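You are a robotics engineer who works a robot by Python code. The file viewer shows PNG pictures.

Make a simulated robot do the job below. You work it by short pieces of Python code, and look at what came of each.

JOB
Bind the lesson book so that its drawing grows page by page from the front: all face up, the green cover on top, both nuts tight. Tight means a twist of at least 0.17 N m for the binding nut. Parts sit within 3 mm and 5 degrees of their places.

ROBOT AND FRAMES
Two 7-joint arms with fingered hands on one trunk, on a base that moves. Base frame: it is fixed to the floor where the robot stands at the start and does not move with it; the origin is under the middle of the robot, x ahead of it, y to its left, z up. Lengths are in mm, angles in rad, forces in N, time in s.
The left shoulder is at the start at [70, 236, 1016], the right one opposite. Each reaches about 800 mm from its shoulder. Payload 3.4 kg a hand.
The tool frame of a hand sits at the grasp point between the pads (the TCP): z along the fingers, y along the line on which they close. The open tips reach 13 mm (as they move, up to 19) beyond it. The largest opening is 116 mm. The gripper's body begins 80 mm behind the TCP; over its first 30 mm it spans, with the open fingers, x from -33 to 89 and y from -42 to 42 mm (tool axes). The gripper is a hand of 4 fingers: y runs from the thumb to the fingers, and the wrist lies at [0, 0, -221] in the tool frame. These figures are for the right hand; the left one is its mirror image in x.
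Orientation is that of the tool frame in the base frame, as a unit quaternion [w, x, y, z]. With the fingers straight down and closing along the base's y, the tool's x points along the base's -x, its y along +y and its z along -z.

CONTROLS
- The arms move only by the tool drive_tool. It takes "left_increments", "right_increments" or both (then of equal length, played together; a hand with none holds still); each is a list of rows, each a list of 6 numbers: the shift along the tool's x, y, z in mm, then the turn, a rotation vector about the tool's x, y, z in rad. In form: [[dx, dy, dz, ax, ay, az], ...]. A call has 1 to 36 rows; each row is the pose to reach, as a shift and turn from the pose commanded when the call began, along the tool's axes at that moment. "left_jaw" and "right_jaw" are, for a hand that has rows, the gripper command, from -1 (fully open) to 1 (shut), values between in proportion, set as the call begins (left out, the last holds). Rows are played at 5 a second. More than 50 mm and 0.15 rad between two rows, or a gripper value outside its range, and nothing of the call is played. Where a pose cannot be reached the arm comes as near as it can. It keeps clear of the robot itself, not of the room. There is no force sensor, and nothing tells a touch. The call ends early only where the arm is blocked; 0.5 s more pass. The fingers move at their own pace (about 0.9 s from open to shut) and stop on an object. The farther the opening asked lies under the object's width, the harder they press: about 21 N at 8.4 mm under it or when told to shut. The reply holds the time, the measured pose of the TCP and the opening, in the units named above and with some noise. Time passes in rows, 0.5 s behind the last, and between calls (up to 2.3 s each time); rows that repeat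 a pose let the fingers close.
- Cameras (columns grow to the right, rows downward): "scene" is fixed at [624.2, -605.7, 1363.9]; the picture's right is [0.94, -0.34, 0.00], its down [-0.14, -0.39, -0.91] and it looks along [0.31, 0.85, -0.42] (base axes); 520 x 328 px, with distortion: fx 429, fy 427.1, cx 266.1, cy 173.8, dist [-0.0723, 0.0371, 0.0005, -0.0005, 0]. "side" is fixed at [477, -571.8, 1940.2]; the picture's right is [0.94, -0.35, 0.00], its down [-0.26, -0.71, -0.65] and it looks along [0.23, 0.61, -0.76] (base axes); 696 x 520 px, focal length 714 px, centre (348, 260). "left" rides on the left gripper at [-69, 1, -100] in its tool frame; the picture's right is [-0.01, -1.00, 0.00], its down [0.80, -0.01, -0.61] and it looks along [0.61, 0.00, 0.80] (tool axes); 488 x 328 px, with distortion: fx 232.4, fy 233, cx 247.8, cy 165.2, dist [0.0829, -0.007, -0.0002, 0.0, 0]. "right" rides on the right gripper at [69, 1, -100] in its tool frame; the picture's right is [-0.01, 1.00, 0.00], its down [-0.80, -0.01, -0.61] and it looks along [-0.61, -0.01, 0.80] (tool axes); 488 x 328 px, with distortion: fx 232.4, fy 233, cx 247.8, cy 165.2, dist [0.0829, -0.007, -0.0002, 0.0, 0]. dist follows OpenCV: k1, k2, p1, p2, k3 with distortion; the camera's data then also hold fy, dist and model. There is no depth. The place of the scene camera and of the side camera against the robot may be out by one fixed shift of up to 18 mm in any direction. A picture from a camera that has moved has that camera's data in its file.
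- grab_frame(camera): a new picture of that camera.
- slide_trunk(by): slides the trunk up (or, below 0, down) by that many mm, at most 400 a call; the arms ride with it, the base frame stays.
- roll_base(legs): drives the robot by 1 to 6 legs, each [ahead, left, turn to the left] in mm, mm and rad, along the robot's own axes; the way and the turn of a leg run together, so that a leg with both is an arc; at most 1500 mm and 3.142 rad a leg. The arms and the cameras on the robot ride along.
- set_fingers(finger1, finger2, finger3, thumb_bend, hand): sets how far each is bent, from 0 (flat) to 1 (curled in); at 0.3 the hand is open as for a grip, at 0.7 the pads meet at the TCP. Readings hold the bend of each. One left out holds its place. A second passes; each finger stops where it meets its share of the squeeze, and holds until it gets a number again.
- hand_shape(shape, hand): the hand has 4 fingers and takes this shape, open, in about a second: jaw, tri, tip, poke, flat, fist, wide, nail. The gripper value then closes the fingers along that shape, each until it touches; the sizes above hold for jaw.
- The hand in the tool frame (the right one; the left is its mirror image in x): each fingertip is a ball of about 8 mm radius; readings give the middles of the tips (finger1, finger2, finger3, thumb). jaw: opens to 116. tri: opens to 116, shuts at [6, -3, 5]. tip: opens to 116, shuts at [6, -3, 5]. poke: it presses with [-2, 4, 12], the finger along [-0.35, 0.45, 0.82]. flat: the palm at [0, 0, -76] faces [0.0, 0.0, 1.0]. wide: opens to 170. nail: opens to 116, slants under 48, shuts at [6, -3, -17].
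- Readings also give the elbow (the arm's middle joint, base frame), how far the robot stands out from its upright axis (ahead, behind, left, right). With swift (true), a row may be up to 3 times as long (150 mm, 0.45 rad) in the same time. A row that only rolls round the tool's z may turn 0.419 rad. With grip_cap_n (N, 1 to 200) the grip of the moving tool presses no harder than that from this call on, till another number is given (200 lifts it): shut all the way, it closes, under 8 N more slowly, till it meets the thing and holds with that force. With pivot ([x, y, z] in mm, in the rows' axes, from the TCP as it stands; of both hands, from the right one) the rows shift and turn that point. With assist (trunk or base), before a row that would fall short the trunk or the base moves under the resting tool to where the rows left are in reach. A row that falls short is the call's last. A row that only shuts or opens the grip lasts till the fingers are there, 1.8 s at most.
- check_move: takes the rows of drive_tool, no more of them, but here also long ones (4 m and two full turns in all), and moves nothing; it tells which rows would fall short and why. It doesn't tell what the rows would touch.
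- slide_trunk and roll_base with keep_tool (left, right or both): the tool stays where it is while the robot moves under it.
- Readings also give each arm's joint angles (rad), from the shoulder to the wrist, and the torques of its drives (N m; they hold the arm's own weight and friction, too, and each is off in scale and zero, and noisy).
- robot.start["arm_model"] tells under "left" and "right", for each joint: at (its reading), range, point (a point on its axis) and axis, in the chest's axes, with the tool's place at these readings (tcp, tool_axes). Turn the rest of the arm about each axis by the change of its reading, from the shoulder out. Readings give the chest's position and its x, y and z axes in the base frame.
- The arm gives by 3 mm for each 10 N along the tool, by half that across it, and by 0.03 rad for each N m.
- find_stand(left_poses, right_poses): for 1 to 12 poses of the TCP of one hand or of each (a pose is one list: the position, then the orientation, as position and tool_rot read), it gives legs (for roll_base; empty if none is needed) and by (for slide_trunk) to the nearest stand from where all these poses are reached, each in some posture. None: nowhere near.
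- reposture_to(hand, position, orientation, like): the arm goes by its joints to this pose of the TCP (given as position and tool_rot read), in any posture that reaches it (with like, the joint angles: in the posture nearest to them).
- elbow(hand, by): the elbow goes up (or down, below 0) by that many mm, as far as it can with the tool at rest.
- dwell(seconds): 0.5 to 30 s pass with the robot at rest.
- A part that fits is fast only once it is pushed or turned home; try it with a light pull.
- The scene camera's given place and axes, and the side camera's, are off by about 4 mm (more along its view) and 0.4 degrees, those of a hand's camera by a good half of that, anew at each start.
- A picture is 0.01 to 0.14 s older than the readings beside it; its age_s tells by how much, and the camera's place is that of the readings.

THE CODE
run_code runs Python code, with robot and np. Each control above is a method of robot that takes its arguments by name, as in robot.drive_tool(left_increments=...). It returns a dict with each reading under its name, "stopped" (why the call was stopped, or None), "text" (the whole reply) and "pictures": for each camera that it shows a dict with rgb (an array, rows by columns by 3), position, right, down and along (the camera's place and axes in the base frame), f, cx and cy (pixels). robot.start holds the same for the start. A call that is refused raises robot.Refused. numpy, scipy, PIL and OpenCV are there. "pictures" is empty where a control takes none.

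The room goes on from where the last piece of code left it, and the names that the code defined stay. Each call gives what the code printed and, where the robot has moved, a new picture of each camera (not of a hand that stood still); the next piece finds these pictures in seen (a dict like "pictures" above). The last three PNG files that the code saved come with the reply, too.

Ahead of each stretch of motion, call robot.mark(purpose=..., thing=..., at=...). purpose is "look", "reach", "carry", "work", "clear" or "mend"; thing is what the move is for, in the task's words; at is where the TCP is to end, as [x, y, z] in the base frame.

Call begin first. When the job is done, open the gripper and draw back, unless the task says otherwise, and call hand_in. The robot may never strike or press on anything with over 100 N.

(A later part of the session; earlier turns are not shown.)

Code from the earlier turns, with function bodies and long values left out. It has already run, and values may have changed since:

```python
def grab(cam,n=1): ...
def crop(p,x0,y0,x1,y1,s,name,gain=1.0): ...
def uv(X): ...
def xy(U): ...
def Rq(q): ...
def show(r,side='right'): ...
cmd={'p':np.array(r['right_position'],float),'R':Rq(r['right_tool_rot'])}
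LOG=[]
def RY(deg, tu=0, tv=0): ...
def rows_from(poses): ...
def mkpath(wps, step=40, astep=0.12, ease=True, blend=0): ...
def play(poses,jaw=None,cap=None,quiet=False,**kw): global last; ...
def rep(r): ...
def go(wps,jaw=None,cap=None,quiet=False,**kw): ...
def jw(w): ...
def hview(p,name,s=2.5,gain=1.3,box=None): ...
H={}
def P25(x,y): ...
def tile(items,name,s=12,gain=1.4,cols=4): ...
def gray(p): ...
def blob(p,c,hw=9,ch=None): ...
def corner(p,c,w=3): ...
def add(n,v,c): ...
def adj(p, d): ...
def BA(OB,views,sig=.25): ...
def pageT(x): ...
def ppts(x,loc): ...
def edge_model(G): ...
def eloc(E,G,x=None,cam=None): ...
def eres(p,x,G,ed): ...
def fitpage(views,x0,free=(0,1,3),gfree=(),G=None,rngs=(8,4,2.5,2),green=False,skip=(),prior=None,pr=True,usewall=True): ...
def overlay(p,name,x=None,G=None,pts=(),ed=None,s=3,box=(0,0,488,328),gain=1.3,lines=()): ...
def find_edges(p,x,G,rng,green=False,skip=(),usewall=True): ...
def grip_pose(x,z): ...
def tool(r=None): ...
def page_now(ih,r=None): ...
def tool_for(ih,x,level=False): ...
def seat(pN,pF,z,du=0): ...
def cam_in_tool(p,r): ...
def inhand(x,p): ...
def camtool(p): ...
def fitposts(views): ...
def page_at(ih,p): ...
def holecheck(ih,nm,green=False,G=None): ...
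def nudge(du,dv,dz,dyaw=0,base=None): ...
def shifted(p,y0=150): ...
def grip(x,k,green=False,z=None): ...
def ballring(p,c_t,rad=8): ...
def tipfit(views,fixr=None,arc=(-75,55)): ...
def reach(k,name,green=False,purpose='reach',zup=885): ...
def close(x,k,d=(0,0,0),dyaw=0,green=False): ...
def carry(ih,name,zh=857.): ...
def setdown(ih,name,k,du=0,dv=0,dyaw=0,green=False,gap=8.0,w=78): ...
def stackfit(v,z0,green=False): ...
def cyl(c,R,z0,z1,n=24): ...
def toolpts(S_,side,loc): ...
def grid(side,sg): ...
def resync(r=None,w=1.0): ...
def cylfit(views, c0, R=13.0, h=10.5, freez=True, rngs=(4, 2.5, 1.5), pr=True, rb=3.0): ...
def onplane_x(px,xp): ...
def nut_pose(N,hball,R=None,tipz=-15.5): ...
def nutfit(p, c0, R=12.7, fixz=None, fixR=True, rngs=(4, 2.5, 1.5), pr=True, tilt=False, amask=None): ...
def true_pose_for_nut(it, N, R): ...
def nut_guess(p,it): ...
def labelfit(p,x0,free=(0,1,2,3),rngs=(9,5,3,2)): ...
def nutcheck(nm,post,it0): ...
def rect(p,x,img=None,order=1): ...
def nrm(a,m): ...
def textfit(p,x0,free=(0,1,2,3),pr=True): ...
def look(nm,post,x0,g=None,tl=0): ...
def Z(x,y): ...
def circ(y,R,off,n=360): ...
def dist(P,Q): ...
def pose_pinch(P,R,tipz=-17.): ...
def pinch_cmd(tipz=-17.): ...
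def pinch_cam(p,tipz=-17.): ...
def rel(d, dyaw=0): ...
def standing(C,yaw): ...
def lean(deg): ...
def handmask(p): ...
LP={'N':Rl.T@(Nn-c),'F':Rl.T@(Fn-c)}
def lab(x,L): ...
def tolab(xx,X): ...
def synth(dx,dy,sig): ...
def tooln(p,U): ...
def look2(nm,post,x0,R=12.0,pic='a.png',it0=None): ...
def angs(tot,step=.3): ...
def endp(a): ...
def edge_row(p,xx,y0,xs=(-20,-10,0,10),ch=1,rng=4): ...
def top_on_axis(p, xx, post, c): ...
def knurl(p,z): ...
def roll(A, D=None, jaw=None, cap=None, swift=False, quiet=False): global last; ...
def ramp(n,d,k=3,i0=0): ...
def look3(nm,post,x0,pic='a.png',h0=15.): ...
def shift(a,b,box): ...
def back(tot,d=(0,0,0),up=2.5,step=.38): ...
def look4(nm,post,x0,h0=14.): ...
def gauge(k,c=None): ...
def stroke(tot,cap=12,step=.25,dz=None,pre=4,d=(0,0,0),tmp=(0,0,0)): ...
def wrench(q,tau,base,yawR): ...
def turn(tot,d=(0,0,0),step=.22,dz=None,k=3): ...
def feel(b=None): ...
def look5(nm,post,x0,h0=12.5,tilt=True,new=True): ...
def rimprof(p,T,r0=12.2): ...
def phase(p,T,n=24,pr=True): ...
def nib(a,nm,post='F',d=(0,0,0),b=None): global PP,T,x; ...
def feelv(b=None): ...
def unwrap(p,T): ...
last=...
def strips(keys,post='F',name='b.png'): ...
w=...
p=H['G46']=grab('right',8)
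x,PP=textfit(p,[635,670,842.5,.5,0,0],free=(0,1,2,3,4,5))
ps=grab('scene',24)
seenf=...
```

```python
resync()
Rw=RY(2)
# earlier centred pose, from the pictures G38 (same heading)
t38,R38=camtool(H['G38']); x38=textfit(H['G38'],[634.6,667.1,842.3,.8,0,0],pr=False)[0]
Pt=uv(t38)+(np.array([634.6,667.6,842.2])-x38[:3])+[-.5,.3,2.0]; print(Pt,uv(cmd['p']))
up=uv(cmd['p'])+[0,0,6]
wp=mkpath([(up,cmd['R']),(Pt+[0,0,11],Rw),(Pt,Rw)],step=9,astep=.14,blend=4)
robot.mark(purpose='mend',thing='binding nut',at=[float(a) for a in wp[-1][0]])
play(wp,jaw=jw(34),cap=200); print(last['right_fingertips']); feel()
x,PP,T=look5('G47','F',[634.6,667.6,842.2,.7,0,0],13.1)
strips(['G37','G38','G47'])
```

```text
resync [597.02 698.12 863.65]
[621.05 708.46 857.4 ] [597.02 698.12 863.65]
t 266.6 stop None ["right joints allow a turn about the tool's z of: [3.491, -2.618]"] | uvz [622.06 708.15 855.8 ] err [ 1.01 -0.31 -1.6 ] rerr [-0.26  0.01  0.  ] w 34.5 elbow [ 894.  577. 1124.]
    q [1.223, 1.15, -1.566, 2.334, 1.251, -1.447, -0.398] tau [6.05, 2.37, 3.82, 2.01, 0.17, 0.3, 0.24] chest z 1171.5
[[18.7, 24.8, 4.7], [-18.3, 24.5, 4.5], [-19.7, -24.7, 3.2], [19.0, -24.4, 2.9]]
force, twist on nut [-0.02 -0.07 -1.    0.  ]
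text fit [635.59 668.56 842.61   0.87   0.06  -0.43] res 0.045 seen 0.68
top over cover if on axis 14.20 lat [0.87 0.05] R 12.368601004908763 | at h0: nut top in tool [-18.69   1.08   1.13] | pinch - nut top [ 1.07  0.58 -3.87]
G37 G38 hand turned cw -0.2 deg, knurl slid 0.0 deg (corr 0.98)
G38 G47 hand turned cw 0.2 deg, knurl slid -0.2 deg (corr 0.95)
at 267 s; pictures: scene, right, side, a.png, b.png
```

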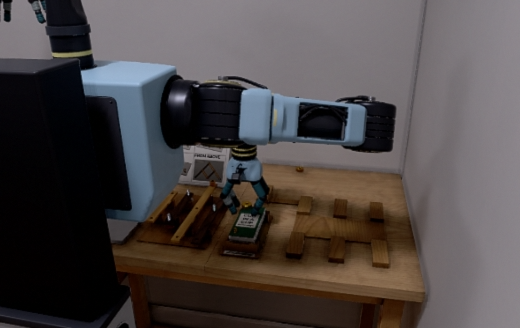

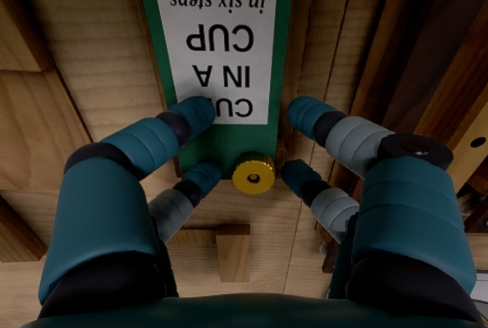

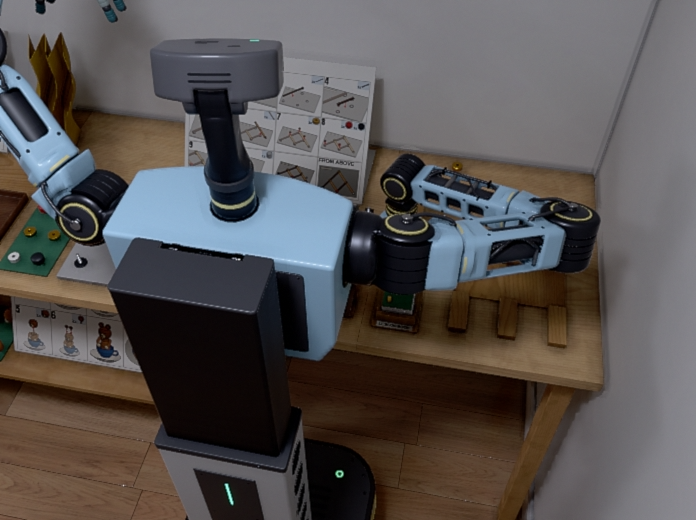

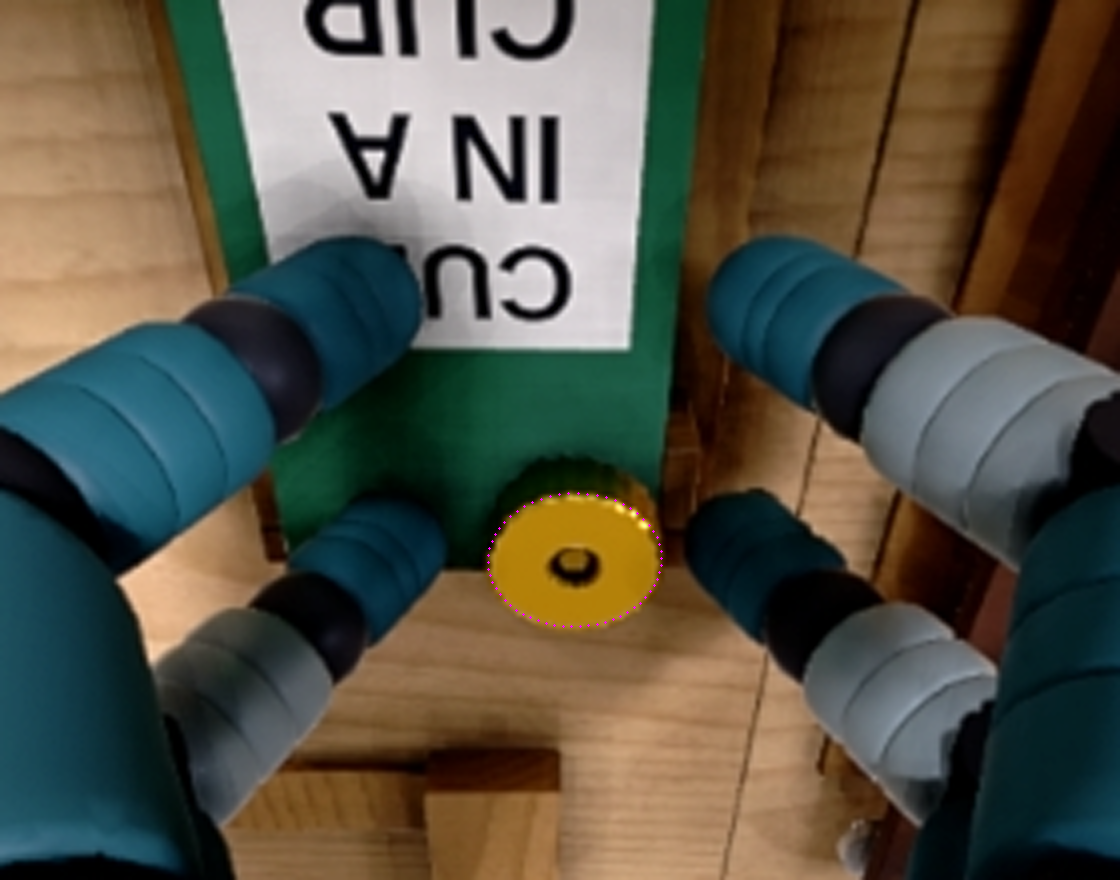

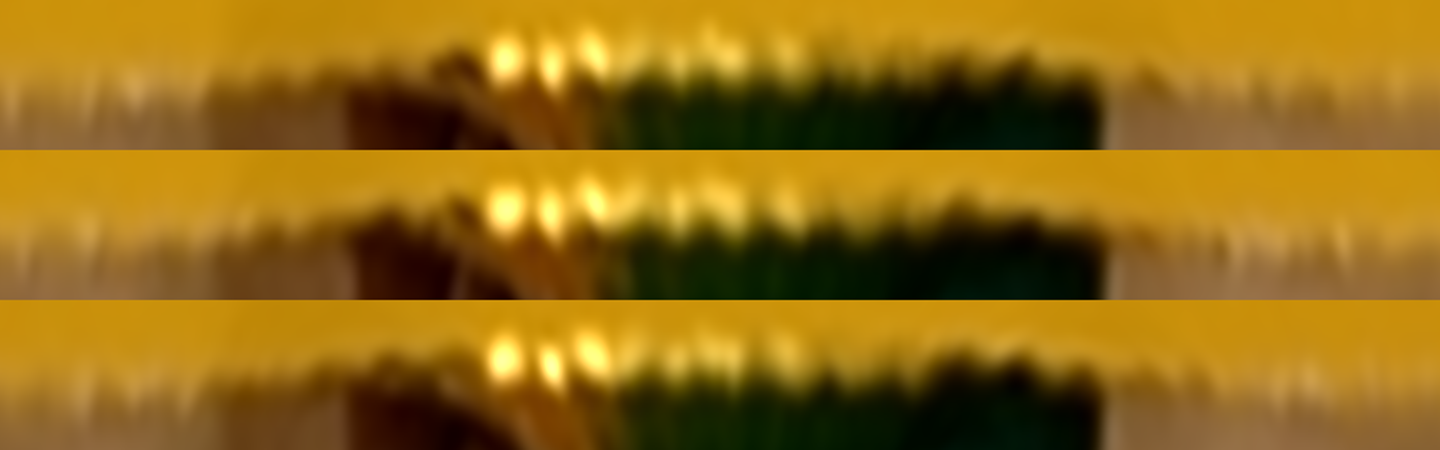

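```python
robot.mark(purpose='work',thing='binding nut',at=[float(a) for a in nudge(-.5,0,1.5)[0]])
play([nudge(-.5,0,1.5)]); print(last['right_bend'])
last=robot.set_fingers(finger2=.72,finger3=.72,hand='right'); rep(last); print(last['right_fingertips'],last['right_bend']); feel()
last=robot.dwell(seconds=.7); print(last['right_fingertips'],last['right_bend']); feel()
x,PP,T=look5('G48','F',x,13.1)
```

```text
t 267.4 stop None ["right joints allow a turn about the tool's z of: [3.316, -2.618]"] | uvz [621.49 708.5  858.2 ] err [ 0.94  0.04 -0.7 ] rerr [-0.26  0.01  0.  ] w 34.5 elbow [ 893.  575. 1123.]
    q [1.227, 1.145, -1.56, 2.334, 1.257, -1.452, -0.394] tau [7.7, 2.3, 4.11, 1.83, 0.33, 0.15, 0.31] chest z 1171.5
[0.59, 0.58, 0.58, 0.58]
t 268.3 stop None [] | uvz [620.17 707.79 859.8 ] err [-0.39 -0.67  0.9 ] rerr [-0.15 -0.05  0.  ] w 34.4 elbow [ 893.  575. 1127.]
    q [1.229, 1.148, -1.559, 2.337, 1.258, -1.454, -0.394] tau [6.56, 3.13, 3.27, 1.83, 0.23, 0.09, 0.25] chest z 1171.5
[[18.7, 24.8, 4.7], [-18.3, 19.1, 6.0], [-19.3, -17.6, 6.0], [19.0, -24.4, 2.9]] [0.59, 0.62, 0.63, 0.58]
force, twist on nut [ 1.06 -0.63 -0.79  0.01]
[[18.7, 24.8, 4.7], [-18.3, 19.1, 6.0], [-19.0, -18.4, 7.2], [19.0, -24.4, 2.9]] [0.59, 0.62, 0.63, 0.58]
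force, twist on nut [ 0.59  0.12 -3.63  0.12]
text fit [635.09 668.   842.95   1.03  -0.01  -0.47] res 0.042 seen 0.67
top over cover if on axis 14.22 lat [1.03 0.04] R 12.305764919054624 | at h0: nut top in tool [-18.5   -0.15   4.84] | pinch - nut top [-0.18  0.74 -0.16]
at 269 s; pictures: scene, right, side, a.png
```

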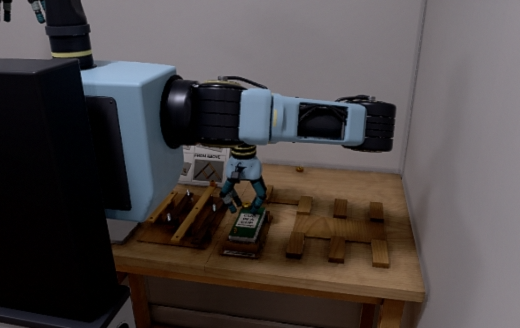

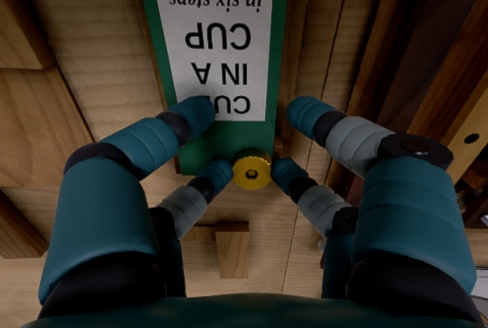

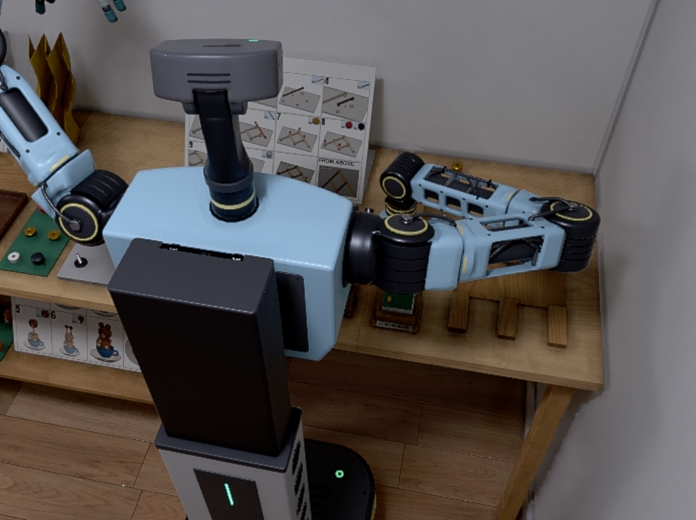

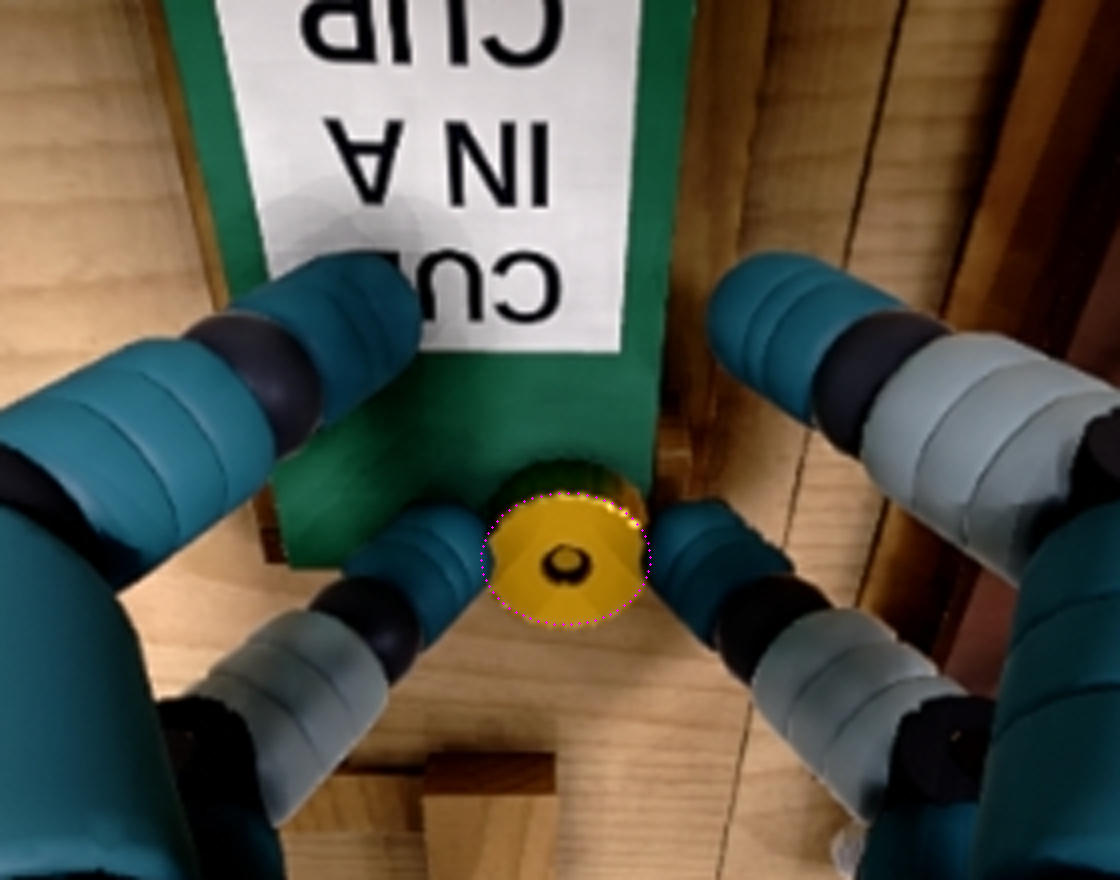

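```python
robot.mark(purpose='work',thing='binding nut',at=[float(a) for a in nudge(0,0,-1.5)[0]])
play([nudge(0,0,-1.5)]*2,jaw=1,cap=200); print(last['right_fingertips'])
last=robot.dwell(seconds=.9); rep(last); print(last['right_fingertips']); feel()
x,PP,T=look5('G49','F',x,13.1)
it=tooln(H['G49'],T)
if abs(it[0]+18.8)<1.2:
    for i in range(2):
        play([nudge(0,0,-2)]); print(last['right_fingertips']); feel()
        x,PP,T=look5('G50_%d'%i,'F',x,13.1)
        if abs(tooln(H['G50_%d'%i],T)[0]+18.8)>1.5: break
```

```text
t 270.1 stop None ["right joints allow a turn about the tool's z of: [3.491, -2.618]"] | uvz [622.   706.93 857.  ] err [ 1.45 -1.53 -0.4 ] rerr [-0.15 -0.05  0.  ] w 12.5 elbow [ 894.  575. 1124.]
    q [1.223, 1.148, -1.562, 2.335, 1.253, -1.449, -0.394] tau [5.92, 2.32, 3.54, 1.22, 0.2, 0.22, 0.31] chest z 1171.5
[[18.7, 15.2, 4.9], [-18.3, 19.1, 6.0], [-19.2, -17.5, 6.3], [19.7, -13.2, 5.2]]
t 271.0 stop None [] | uvz [621.87 706.38 856.6 ] err [ 1.32 -2.08 -0.8 ] rerr [-0.26  0.01  0.  ] w 3.1 elbow [ 892.  578. 1126.]
    q [1.222, 1.147, -1.564, 2.335, 1.253, -1.449, -0.394] tau [6.45, 2.99, 4.25, 1.64, -0.25, 0.4, 0.23] chest z 1171.4
[[19.3, 5.5, 4.6], [-19.9, 17.8, 5.2], [-19.1, -17.2, 4.6], [19.0, -4.1, 4.5]]
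force, twist on nut [ 0.33  1.96 -1.33  0.02]
text fit [635.34 668.32 842.44   0.91   0.19  -0.43] res 0.040 seen 0.56
top over cover if on axis 14.21 lat [1.16 0.05] R 12.209217517244918 | at h0: nut top in tool [-19.15  -0.     1.59] | pinch - nut top [-0.    0.09 -3.41]
t 271.5 stop None ["right joints allow a turn about the tool's z of: [3.491, -2.618]"] | uvz [621.31 707.09 856.1 ] err [ 0.76 -1.37  0.7 ] rerr [-0.26  0.01  0.  ] w 3.9 elbow [ 892.  578. 1126.]
    q [1.222, 1.147, -1.564, 2.334, 1.251, -1.449, -0.396] tau [6.53, 2.32, 3.75, 0.77, -0.33, 0.67, 0.29] chest z 1172.2
[[19.3, 5.5, 4.6], [-19.7, 16.7, 4.9], [-18.8, -16.5, 4.5], [19.4, -2.9, 3.4]]
force, twist on nut [-0.77  3.33 -4.25 -0.06]
text fit [635.23 668.35 842.56   0.86   0.26  -0.45] res 0.039 seen 0.56
top over cover if on axis 13.99 lat [0.99 0.05] R 12.11857103727816 | at h0: nut top in tool [-19.56   0.18   0.96] | pinch - nut top [ 0.2  -0.32 -4.04]
t 273.1 stop stopped in row 1 (right hand): the arm was blocked; the commanded pose is now the measured one ["right joints allow a turn about the tool's z of: [3.316, -2.618]", 'stopped in row 1 (right hand): the arm was blocked; the commanded pose is now the measured one'] | uvz [623.4  703.56 864.9 ] err [ 2.85 -4.9  11.5 ] rerr [-0.05 -0.1   0.  ] w 1.9 elbow [ 897.  570. 1129.]
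    q [1.23, 1.166, -1.552, 2.361, 1.264, -1.459, -0.391] tau [5.31, 2.39, 2.06, 1.67, 0.45, 0.46, 0.02] chest z 1171.7
[[19.2, 9.7, 5.0], [-18.6, 2.7, 2.0], [-18.6, -6.2, 3.2], [17.7, -5.9, 2.9]]
force, twist on nut [-0.98 -0.46 -6.05  0.2 ]
text fit [630.14 652.84 899.87  -6.64   4.38 -40.44] res 0.254 seen 0.35
top over cover if on axis 11.76 lat [-0.21 -0.19] R 11766.474828413564 | at h0: nut top in tool [ -6.92   7.4  -41.22] | pinch - nut top [  6.94  12.56 -46.23]
Traceback (most recent call last):
  File "code149", line 9, in <module>
    x,PP,T=look5('G50_%d'%i,'F',x,13.1)
           ~~~~~^^^^^^^^^^^^^^^^^^^^^^^
  File "code130", line 9, in look5
    c=proj(p,xy(z[:3]))[0].astype(int);overlay(p,'a.png',pts=list(M[0]),s=4,box=(110,max(c[1]-140,0),390,max(c[1]-140,0)+220),gain=1.6)
                                       ~~~~~~~^^^^^^^^^^^^^^^^^^^^^^^^^^^^^^^^^^^^^^^^^^^^^^^^^^^^^^^^^^^^^^^^^^^^^^^^^^^^^^^^^^^^^^^^^
  File "code15", line 84, in overlay
    for X in pts:cv2.circle(im,T(proj(p,X)[0]),1,(255,0,255),-1)
                 ~~~~~~~~~~^^^^^^^^^^^^^^^^^^^^^^^^^^^^^^^^^^^^^
cv2.error: OpenCV(4.12.0) :-1: error: (-5:Bad argument) in function 'circle'
> Overload resolution failed:
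>  - Can't parse 'center'. Sequence item with index 0 has a wrong type
>  - Can't parse 'center'. Sequence item with index 0 has a wrong type
at 273 s; pictures: scene, right, side, a.png
```

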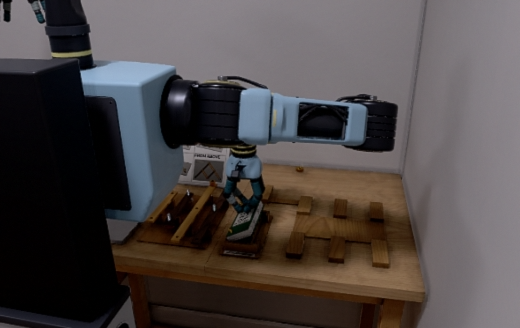

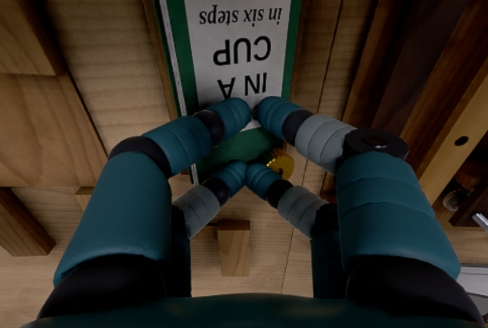

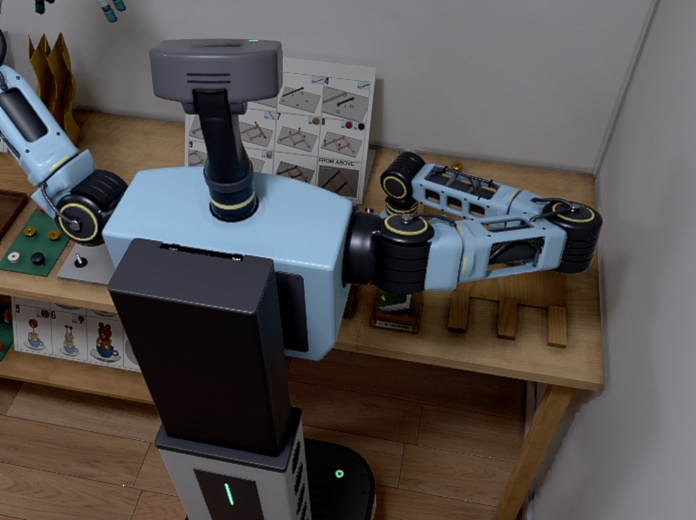

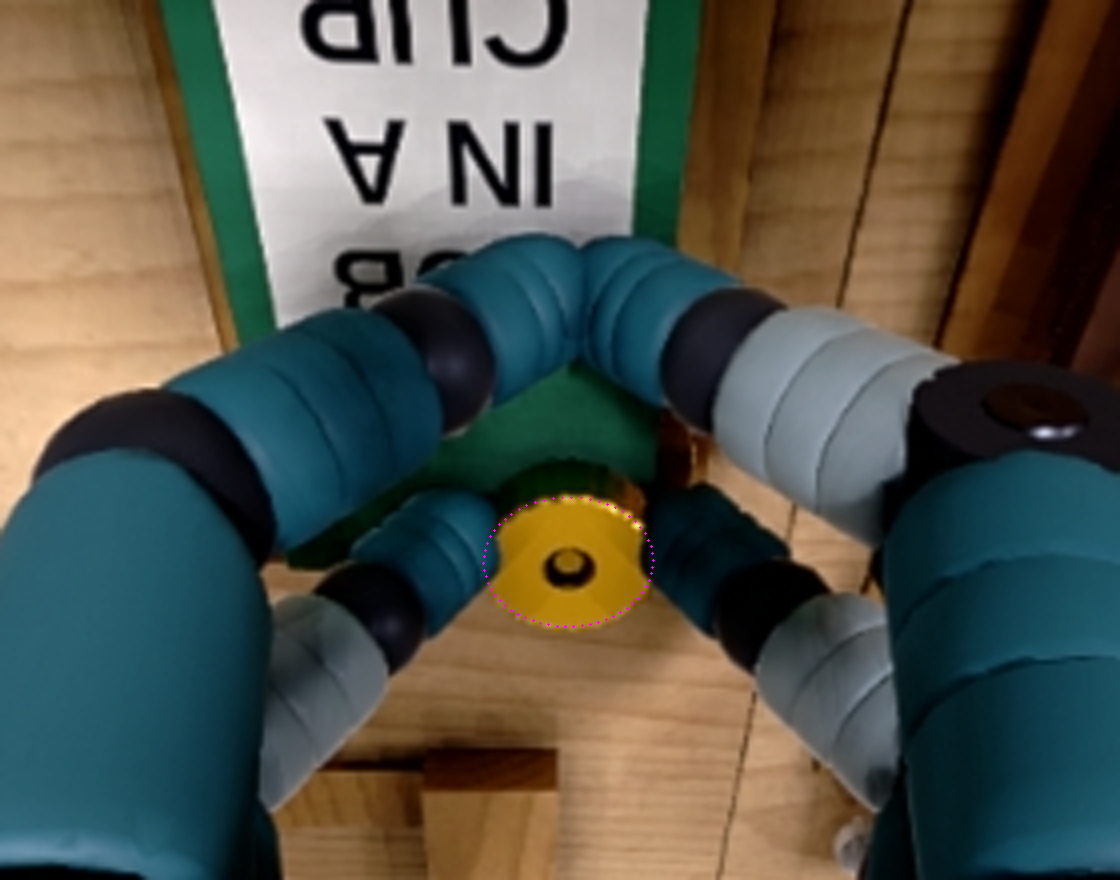

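```python
ps=grab('scene',24);H['G51s']=ps
tile([(H['G36s'],(240,220),42),(ps,(240,220),42)],'b.png',s=9,gain=2.0)
p=grab('right',8);H['G51']=p;hview(p,'a.png',s=3,gain=2.2)
pd=grab('side',16);crop(pd,350,270,450,345,10,'c.png',gain=1.8)
for x0 in ([628,669,850,.5,0,-22],[626,669,851,.5,0,-28]): xt=textfit(p,x0,free=(0,1,2,3,4,5))[0]
print(lab(xt,np.r_[LP['F'][:2],13.1]),nut_guess(p,[-19,0,3]))
```

```text
tile origin 198 178 scale 9.0
tile origin 198 178 scale 9.0
text fit [625.96 667.13 849.58   1.53  -0.67 -26.26] res 0.040 seen 0.54
text fit [625.96 667.12 849.6    1.53  -0.68 -26.27] res 0.039 seen 0.54
[603.77 723.06 852.53] [619.88 719.57 863.2 ]
at 273 s; pictures: b.png, a.png, c.png
```

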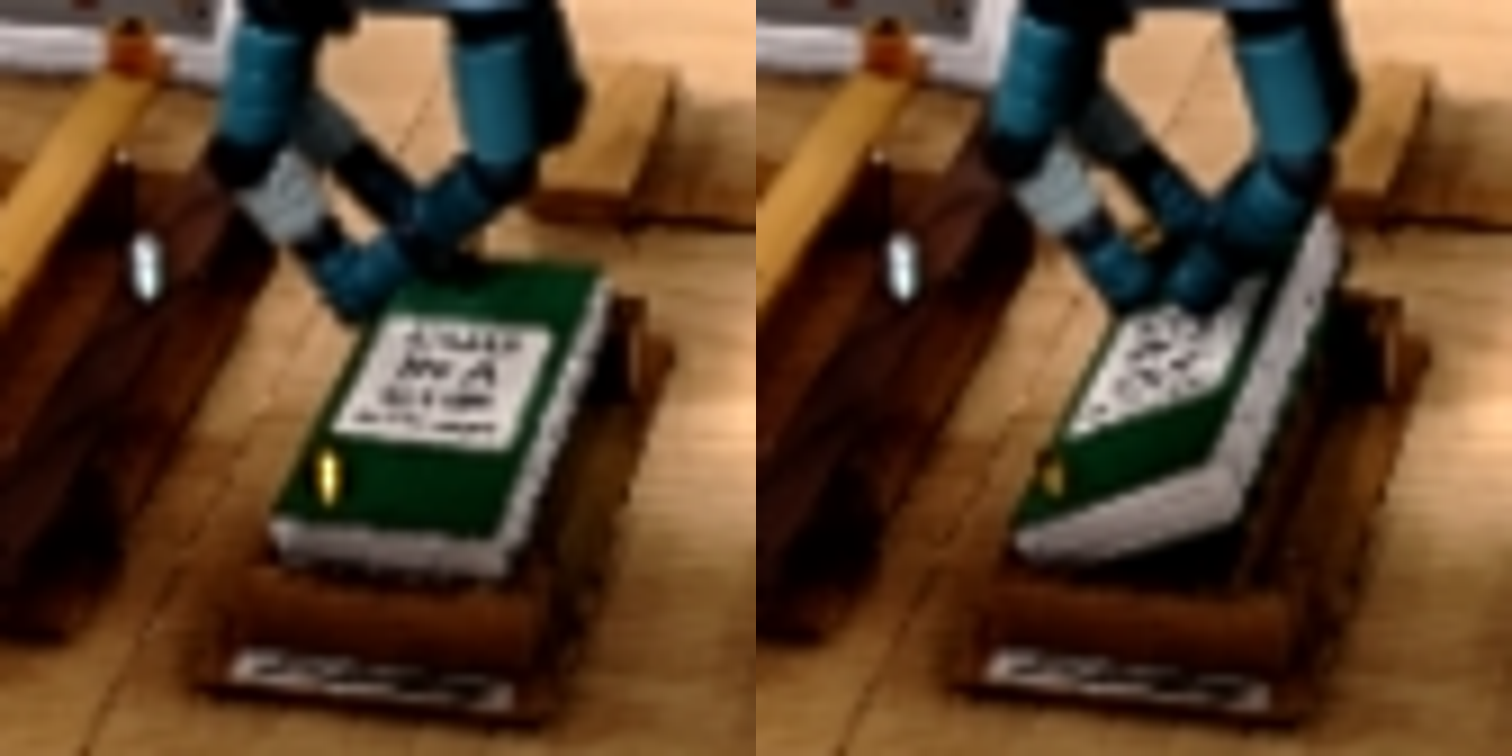

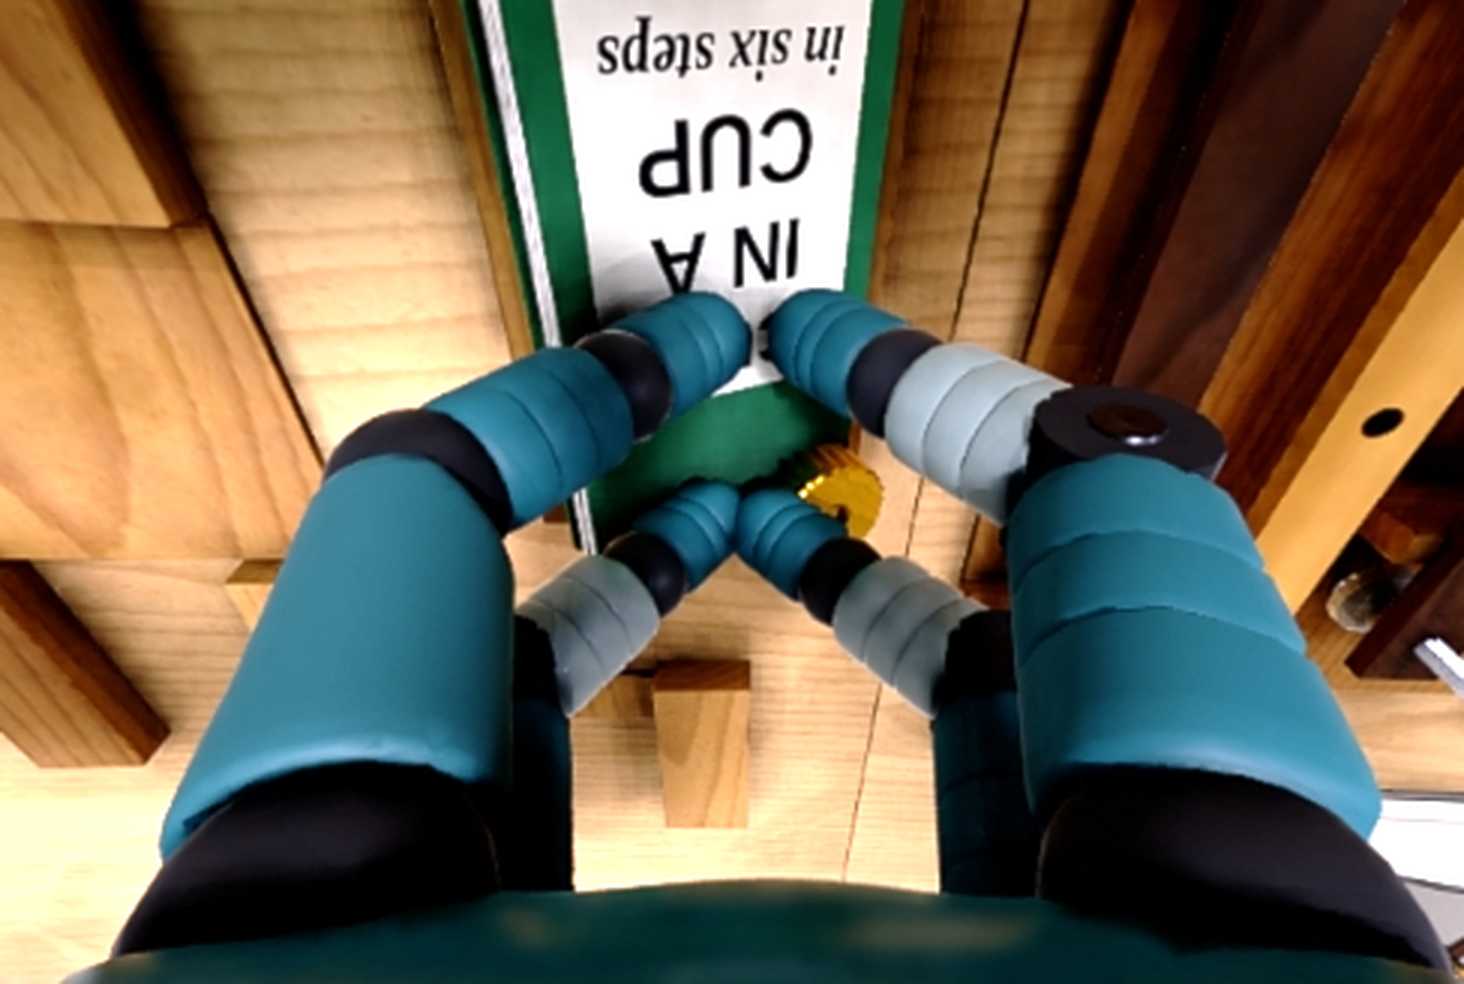

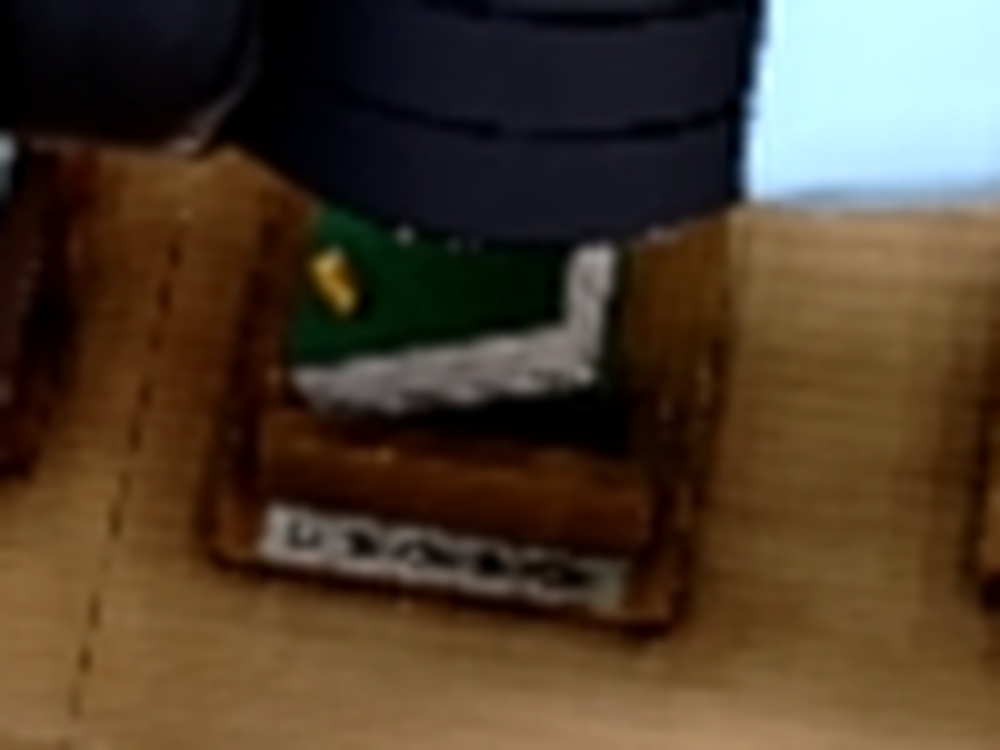

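```python
resync()
w=[nudge(*d) for d in [(1,0,.8),(3,0,.8),(5.5,0,.5),(8,0,0),(10.5,0,-.7),(13,0,-1.3),(15,0,-1),(16,0,3),(16,0,8)]]
robot.mark(purpose='mend',thing='lesson book',at=[float(a) for a in w[-1][0]])
play(w); print(last['right_fingertips']); feel()
p=H['G52']=grab('right',8); x,PP=textfit(p,[635,668,842.5,.5,0,0],free=(0,1,2,3,4,5))
ps=grab('scene',24);H['G52s']=ps
tile([(H['G36s'],(240,220),42),(ps,(240,220),42)],'b.png',s=9,gain=2.0)
```

```text
resync [623.22 703.27 865.21]
t 275.9 stop None ["right joints allow a turn about the tool's z of: [3.491, -2.443]"] | uvz [639.3 701.7 871.9] err [ 0.08 -1.57 -1.31] rerr [-0.25 -0.02  0.11] w 3.2 elbow [ 901.  554. 1136.]
    q [1.237, 1.236, -1.532, 2.379, 1.299, -1.463, -0.449] tau [6.21, 0.9, 3.74, 1.58, 0.23, 0.69, 0.12] chest z 1171.7
[[19.2, 9.7, 5.0], [-19.1, 15.7, 7.3], [-19.0, -10.0, 5.9], [18.8, -12.0, 6.0]]
force, twist on nut [-1.98  0.82 -2.65  0.08]
text fit [630.2  666.47 848.05  -5.59   2.11 -77.07] res 0.182 seen 0.59
tile origin 198 178 scale 9.0
tile origin 198 178 scale 9.0
at 276 s; pictures: scene, right, side, b.png
```

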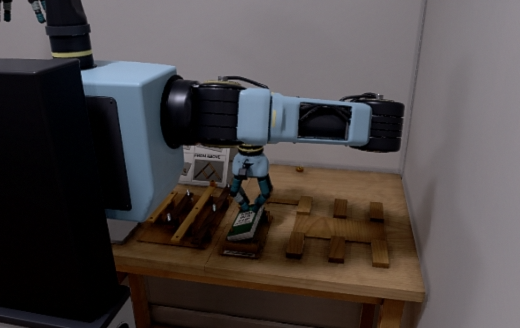

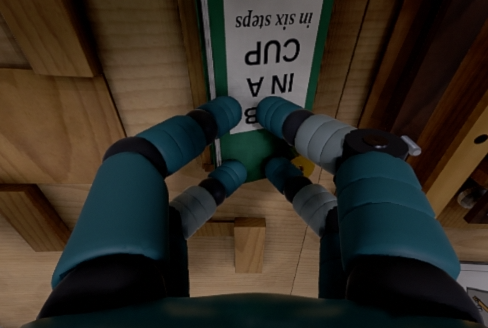

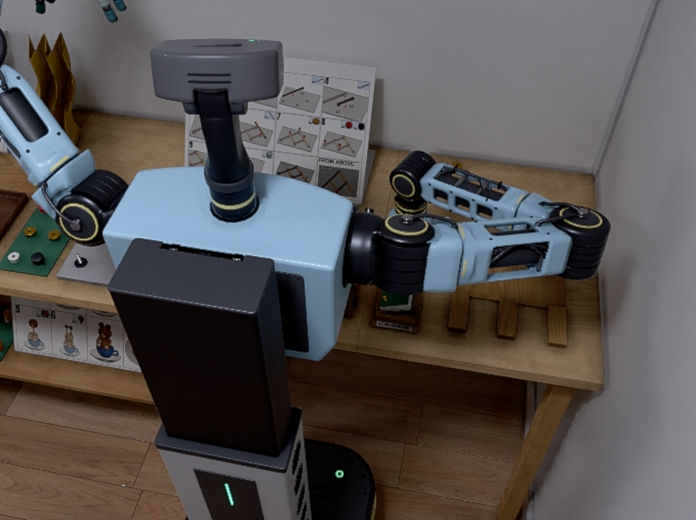

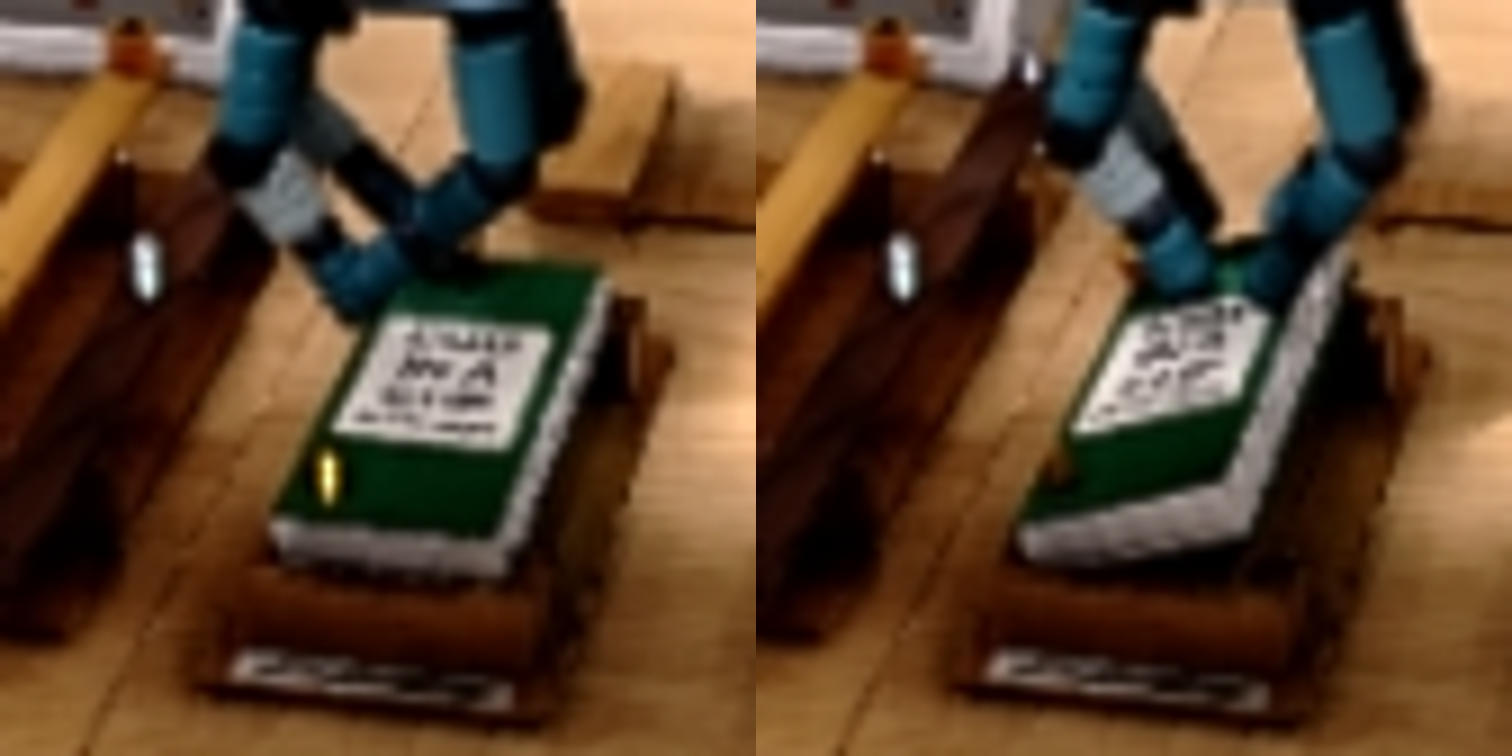

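```python
p=H['G52']
for x0 in ([628,667,848,.5,0,-18],): xt=textfit(p,x0,free=(0,1,2,3,4,5))[0]
Lf=np.r_[LP['F'][:2]+[.8,1],13.1]
print('nut top',lab(xt,Lf),'edge',lab(xt,Lf+[12,0,0]))
c_,Rl=pageT(xt)
for f in last['right_fingertips']:
    W=nut_guess(p,f);print(W,'in book axes',Rl.T@(xy(W)-c_))
hview(p,'a.png',s=5,gain=2.4,box=(130,60,380,240)); print(last['text'][-900:])
```

```text
text fit [628.37 666.76 847.23   1.47  -0.25 -20.28] res 0.040 seen 0.58
nut top [607.35 723.68 853.18] edge [618.6  724.   857.33]
[628.35 679.2  865.81] in book axes [ 6.75 12.19 17.49]
[620.92 717.24 863.29] in book axes [-0.09 50.42 17.86]
[646.61 718.11 864.75] in book axes [24.52 50.67 10.33]
[650.02 680.41 864.86] in book axes [26.77 12.91  9.09]
: [2.822, 0.757, -2.463, 1.152, -0.895, 2.018, -1.419]
left_joint torques: [8.03, -5.35, 4.4, -2.61, -0.02, -0.04, 0.0]
left_elbow: [284.9, 443.1, 1365.1]
right_position: [914.0, 256.3, 871.9]
right_tool_rot: [-0.002, -0.501, 0.865, -0.002]
right_width: 3.2
right_shape: jaw
right_bend: [0.69, 0.64, 0.68, 0.68]
right_fingertips: [[19.2, 9.7, 5.0], [-19.1, 15.7, 7.3], [-19.0, -10.0, 5.9], [18.8, -12.0, 6.0]]
right_joint angles: [1.237, 1.236, -1.532, 2.379, 1.299, -1.463, -0.449]
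right_joint torques: [6.21, 0.9, 3.74, 1.58, 0.23, 0.69, 0.12]
right_elbow: [1058.1, -7.5, 1136.2]
right joints allow a turn about the tool's z of: [3.491, -2.443]
trunk travel left (down, up): [-679.0, 261.0]
robot x, y, heading: [550.5, 90.8, 1.016]
stands out: [521.0, 263.0, 486.0, 546.0]
chest position: [553.6, 93.9, 1171.7]
chest axes: [[0.5261, 0.8504, -0.0016], [-0.8504, 0.5261, 0.0], [0.0009, 0.0014, 1.0]]
at 276 s; pictures: a.png
```

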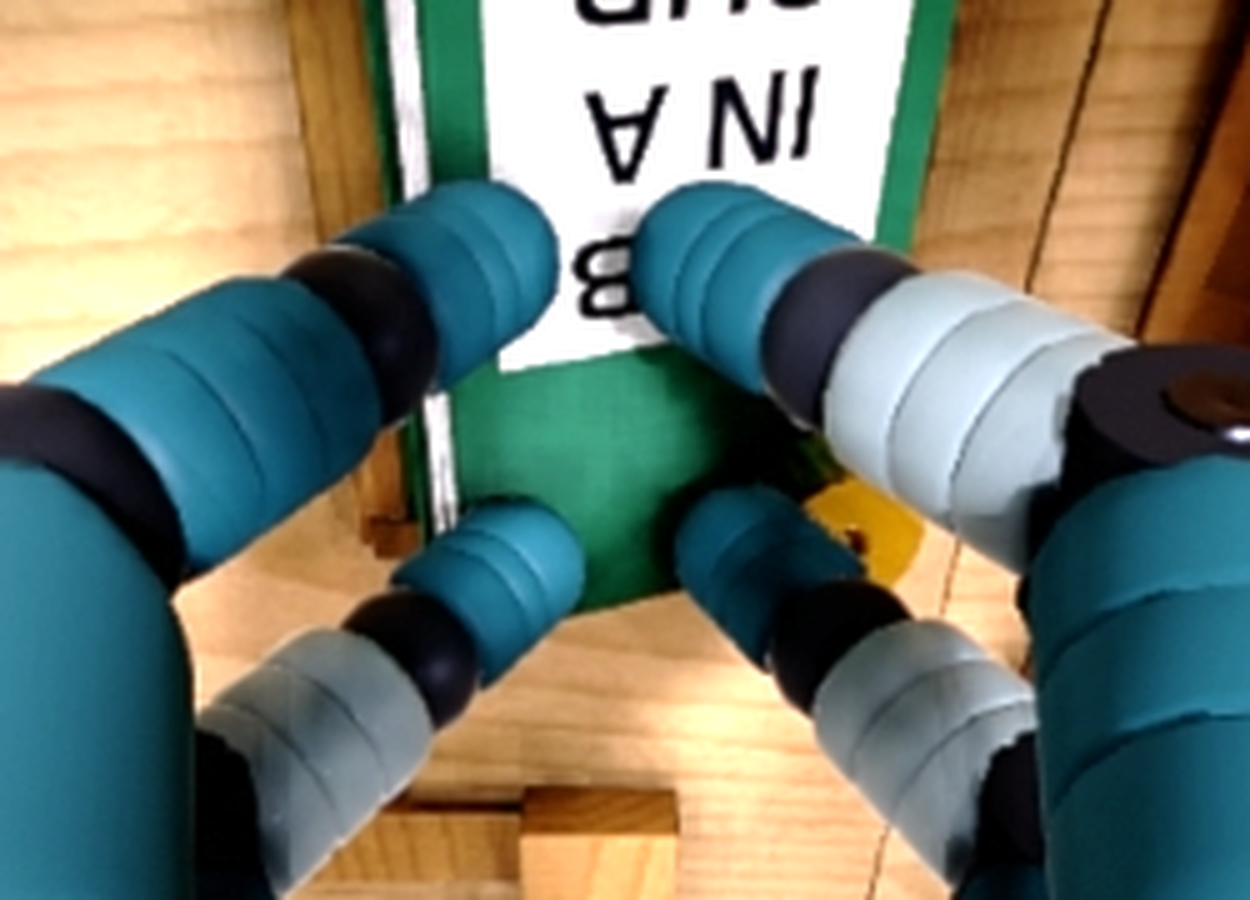

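```python
w=[nudge(*d) for d in [(2,0,0),(4.5,0,0),(7,0,0),(9.5,0,.5),(12,0,2),(13,0,6),(13,0,11)]]
robot.mark(purpose='mend',thing='lesson book',at=[float(a) for a in w[-1][0]])
play(w); print(last['right_fingertips'],last['right_bend']); feel()
p=H['G53']=grab('right',8); x,PP=textfit(p,[635,668,842.5,.5,0,0],free=(0,1,2,3,4,5))
ps=grab('scene',24);H['G53s']=ps
tile([(H['G36s'],(240,220),42),(ps,(240,220),42)],'b.png',s=9,gain=2.0)
```

```text
t 278.5 stop None ["right joints allow a turn about the tool's z of: [3.491, -2.443]"] | uvz [651.58 702.42 882.5 ] err [-0.64 -0.85 -1.71] rerr [-0.25 -0.02  0.21] w 3.8 elbow [ 910.  545. 1144.]
    q [1.255, 1.29, -1.506, 2.388, 1.339, -1.475, -0.499] tau [6.02, 2.59, 3.67, 1.07, 0.24, 0.16, 0.2] chest z 1171.7
[[19.2, 9.7, 5.0], [-19.6, 10.6, 6.0], [-19.0, -10.0, 5.9], [18.2, -9.7, 4.7]] [0.69, 0.68, 0.68, 0.69]
force, twist on nut [ 0.69 -0.21 -1.91  0.05]
text fit [636.77 667.23 842.18   0.71  -1.15  -1.11] res 0.041 seen 0.66
tile origin 198 178 scale 9.0
tile origin 198 178 scale 9.0
at 278 s; pictures: scene, right, side, b.png
```

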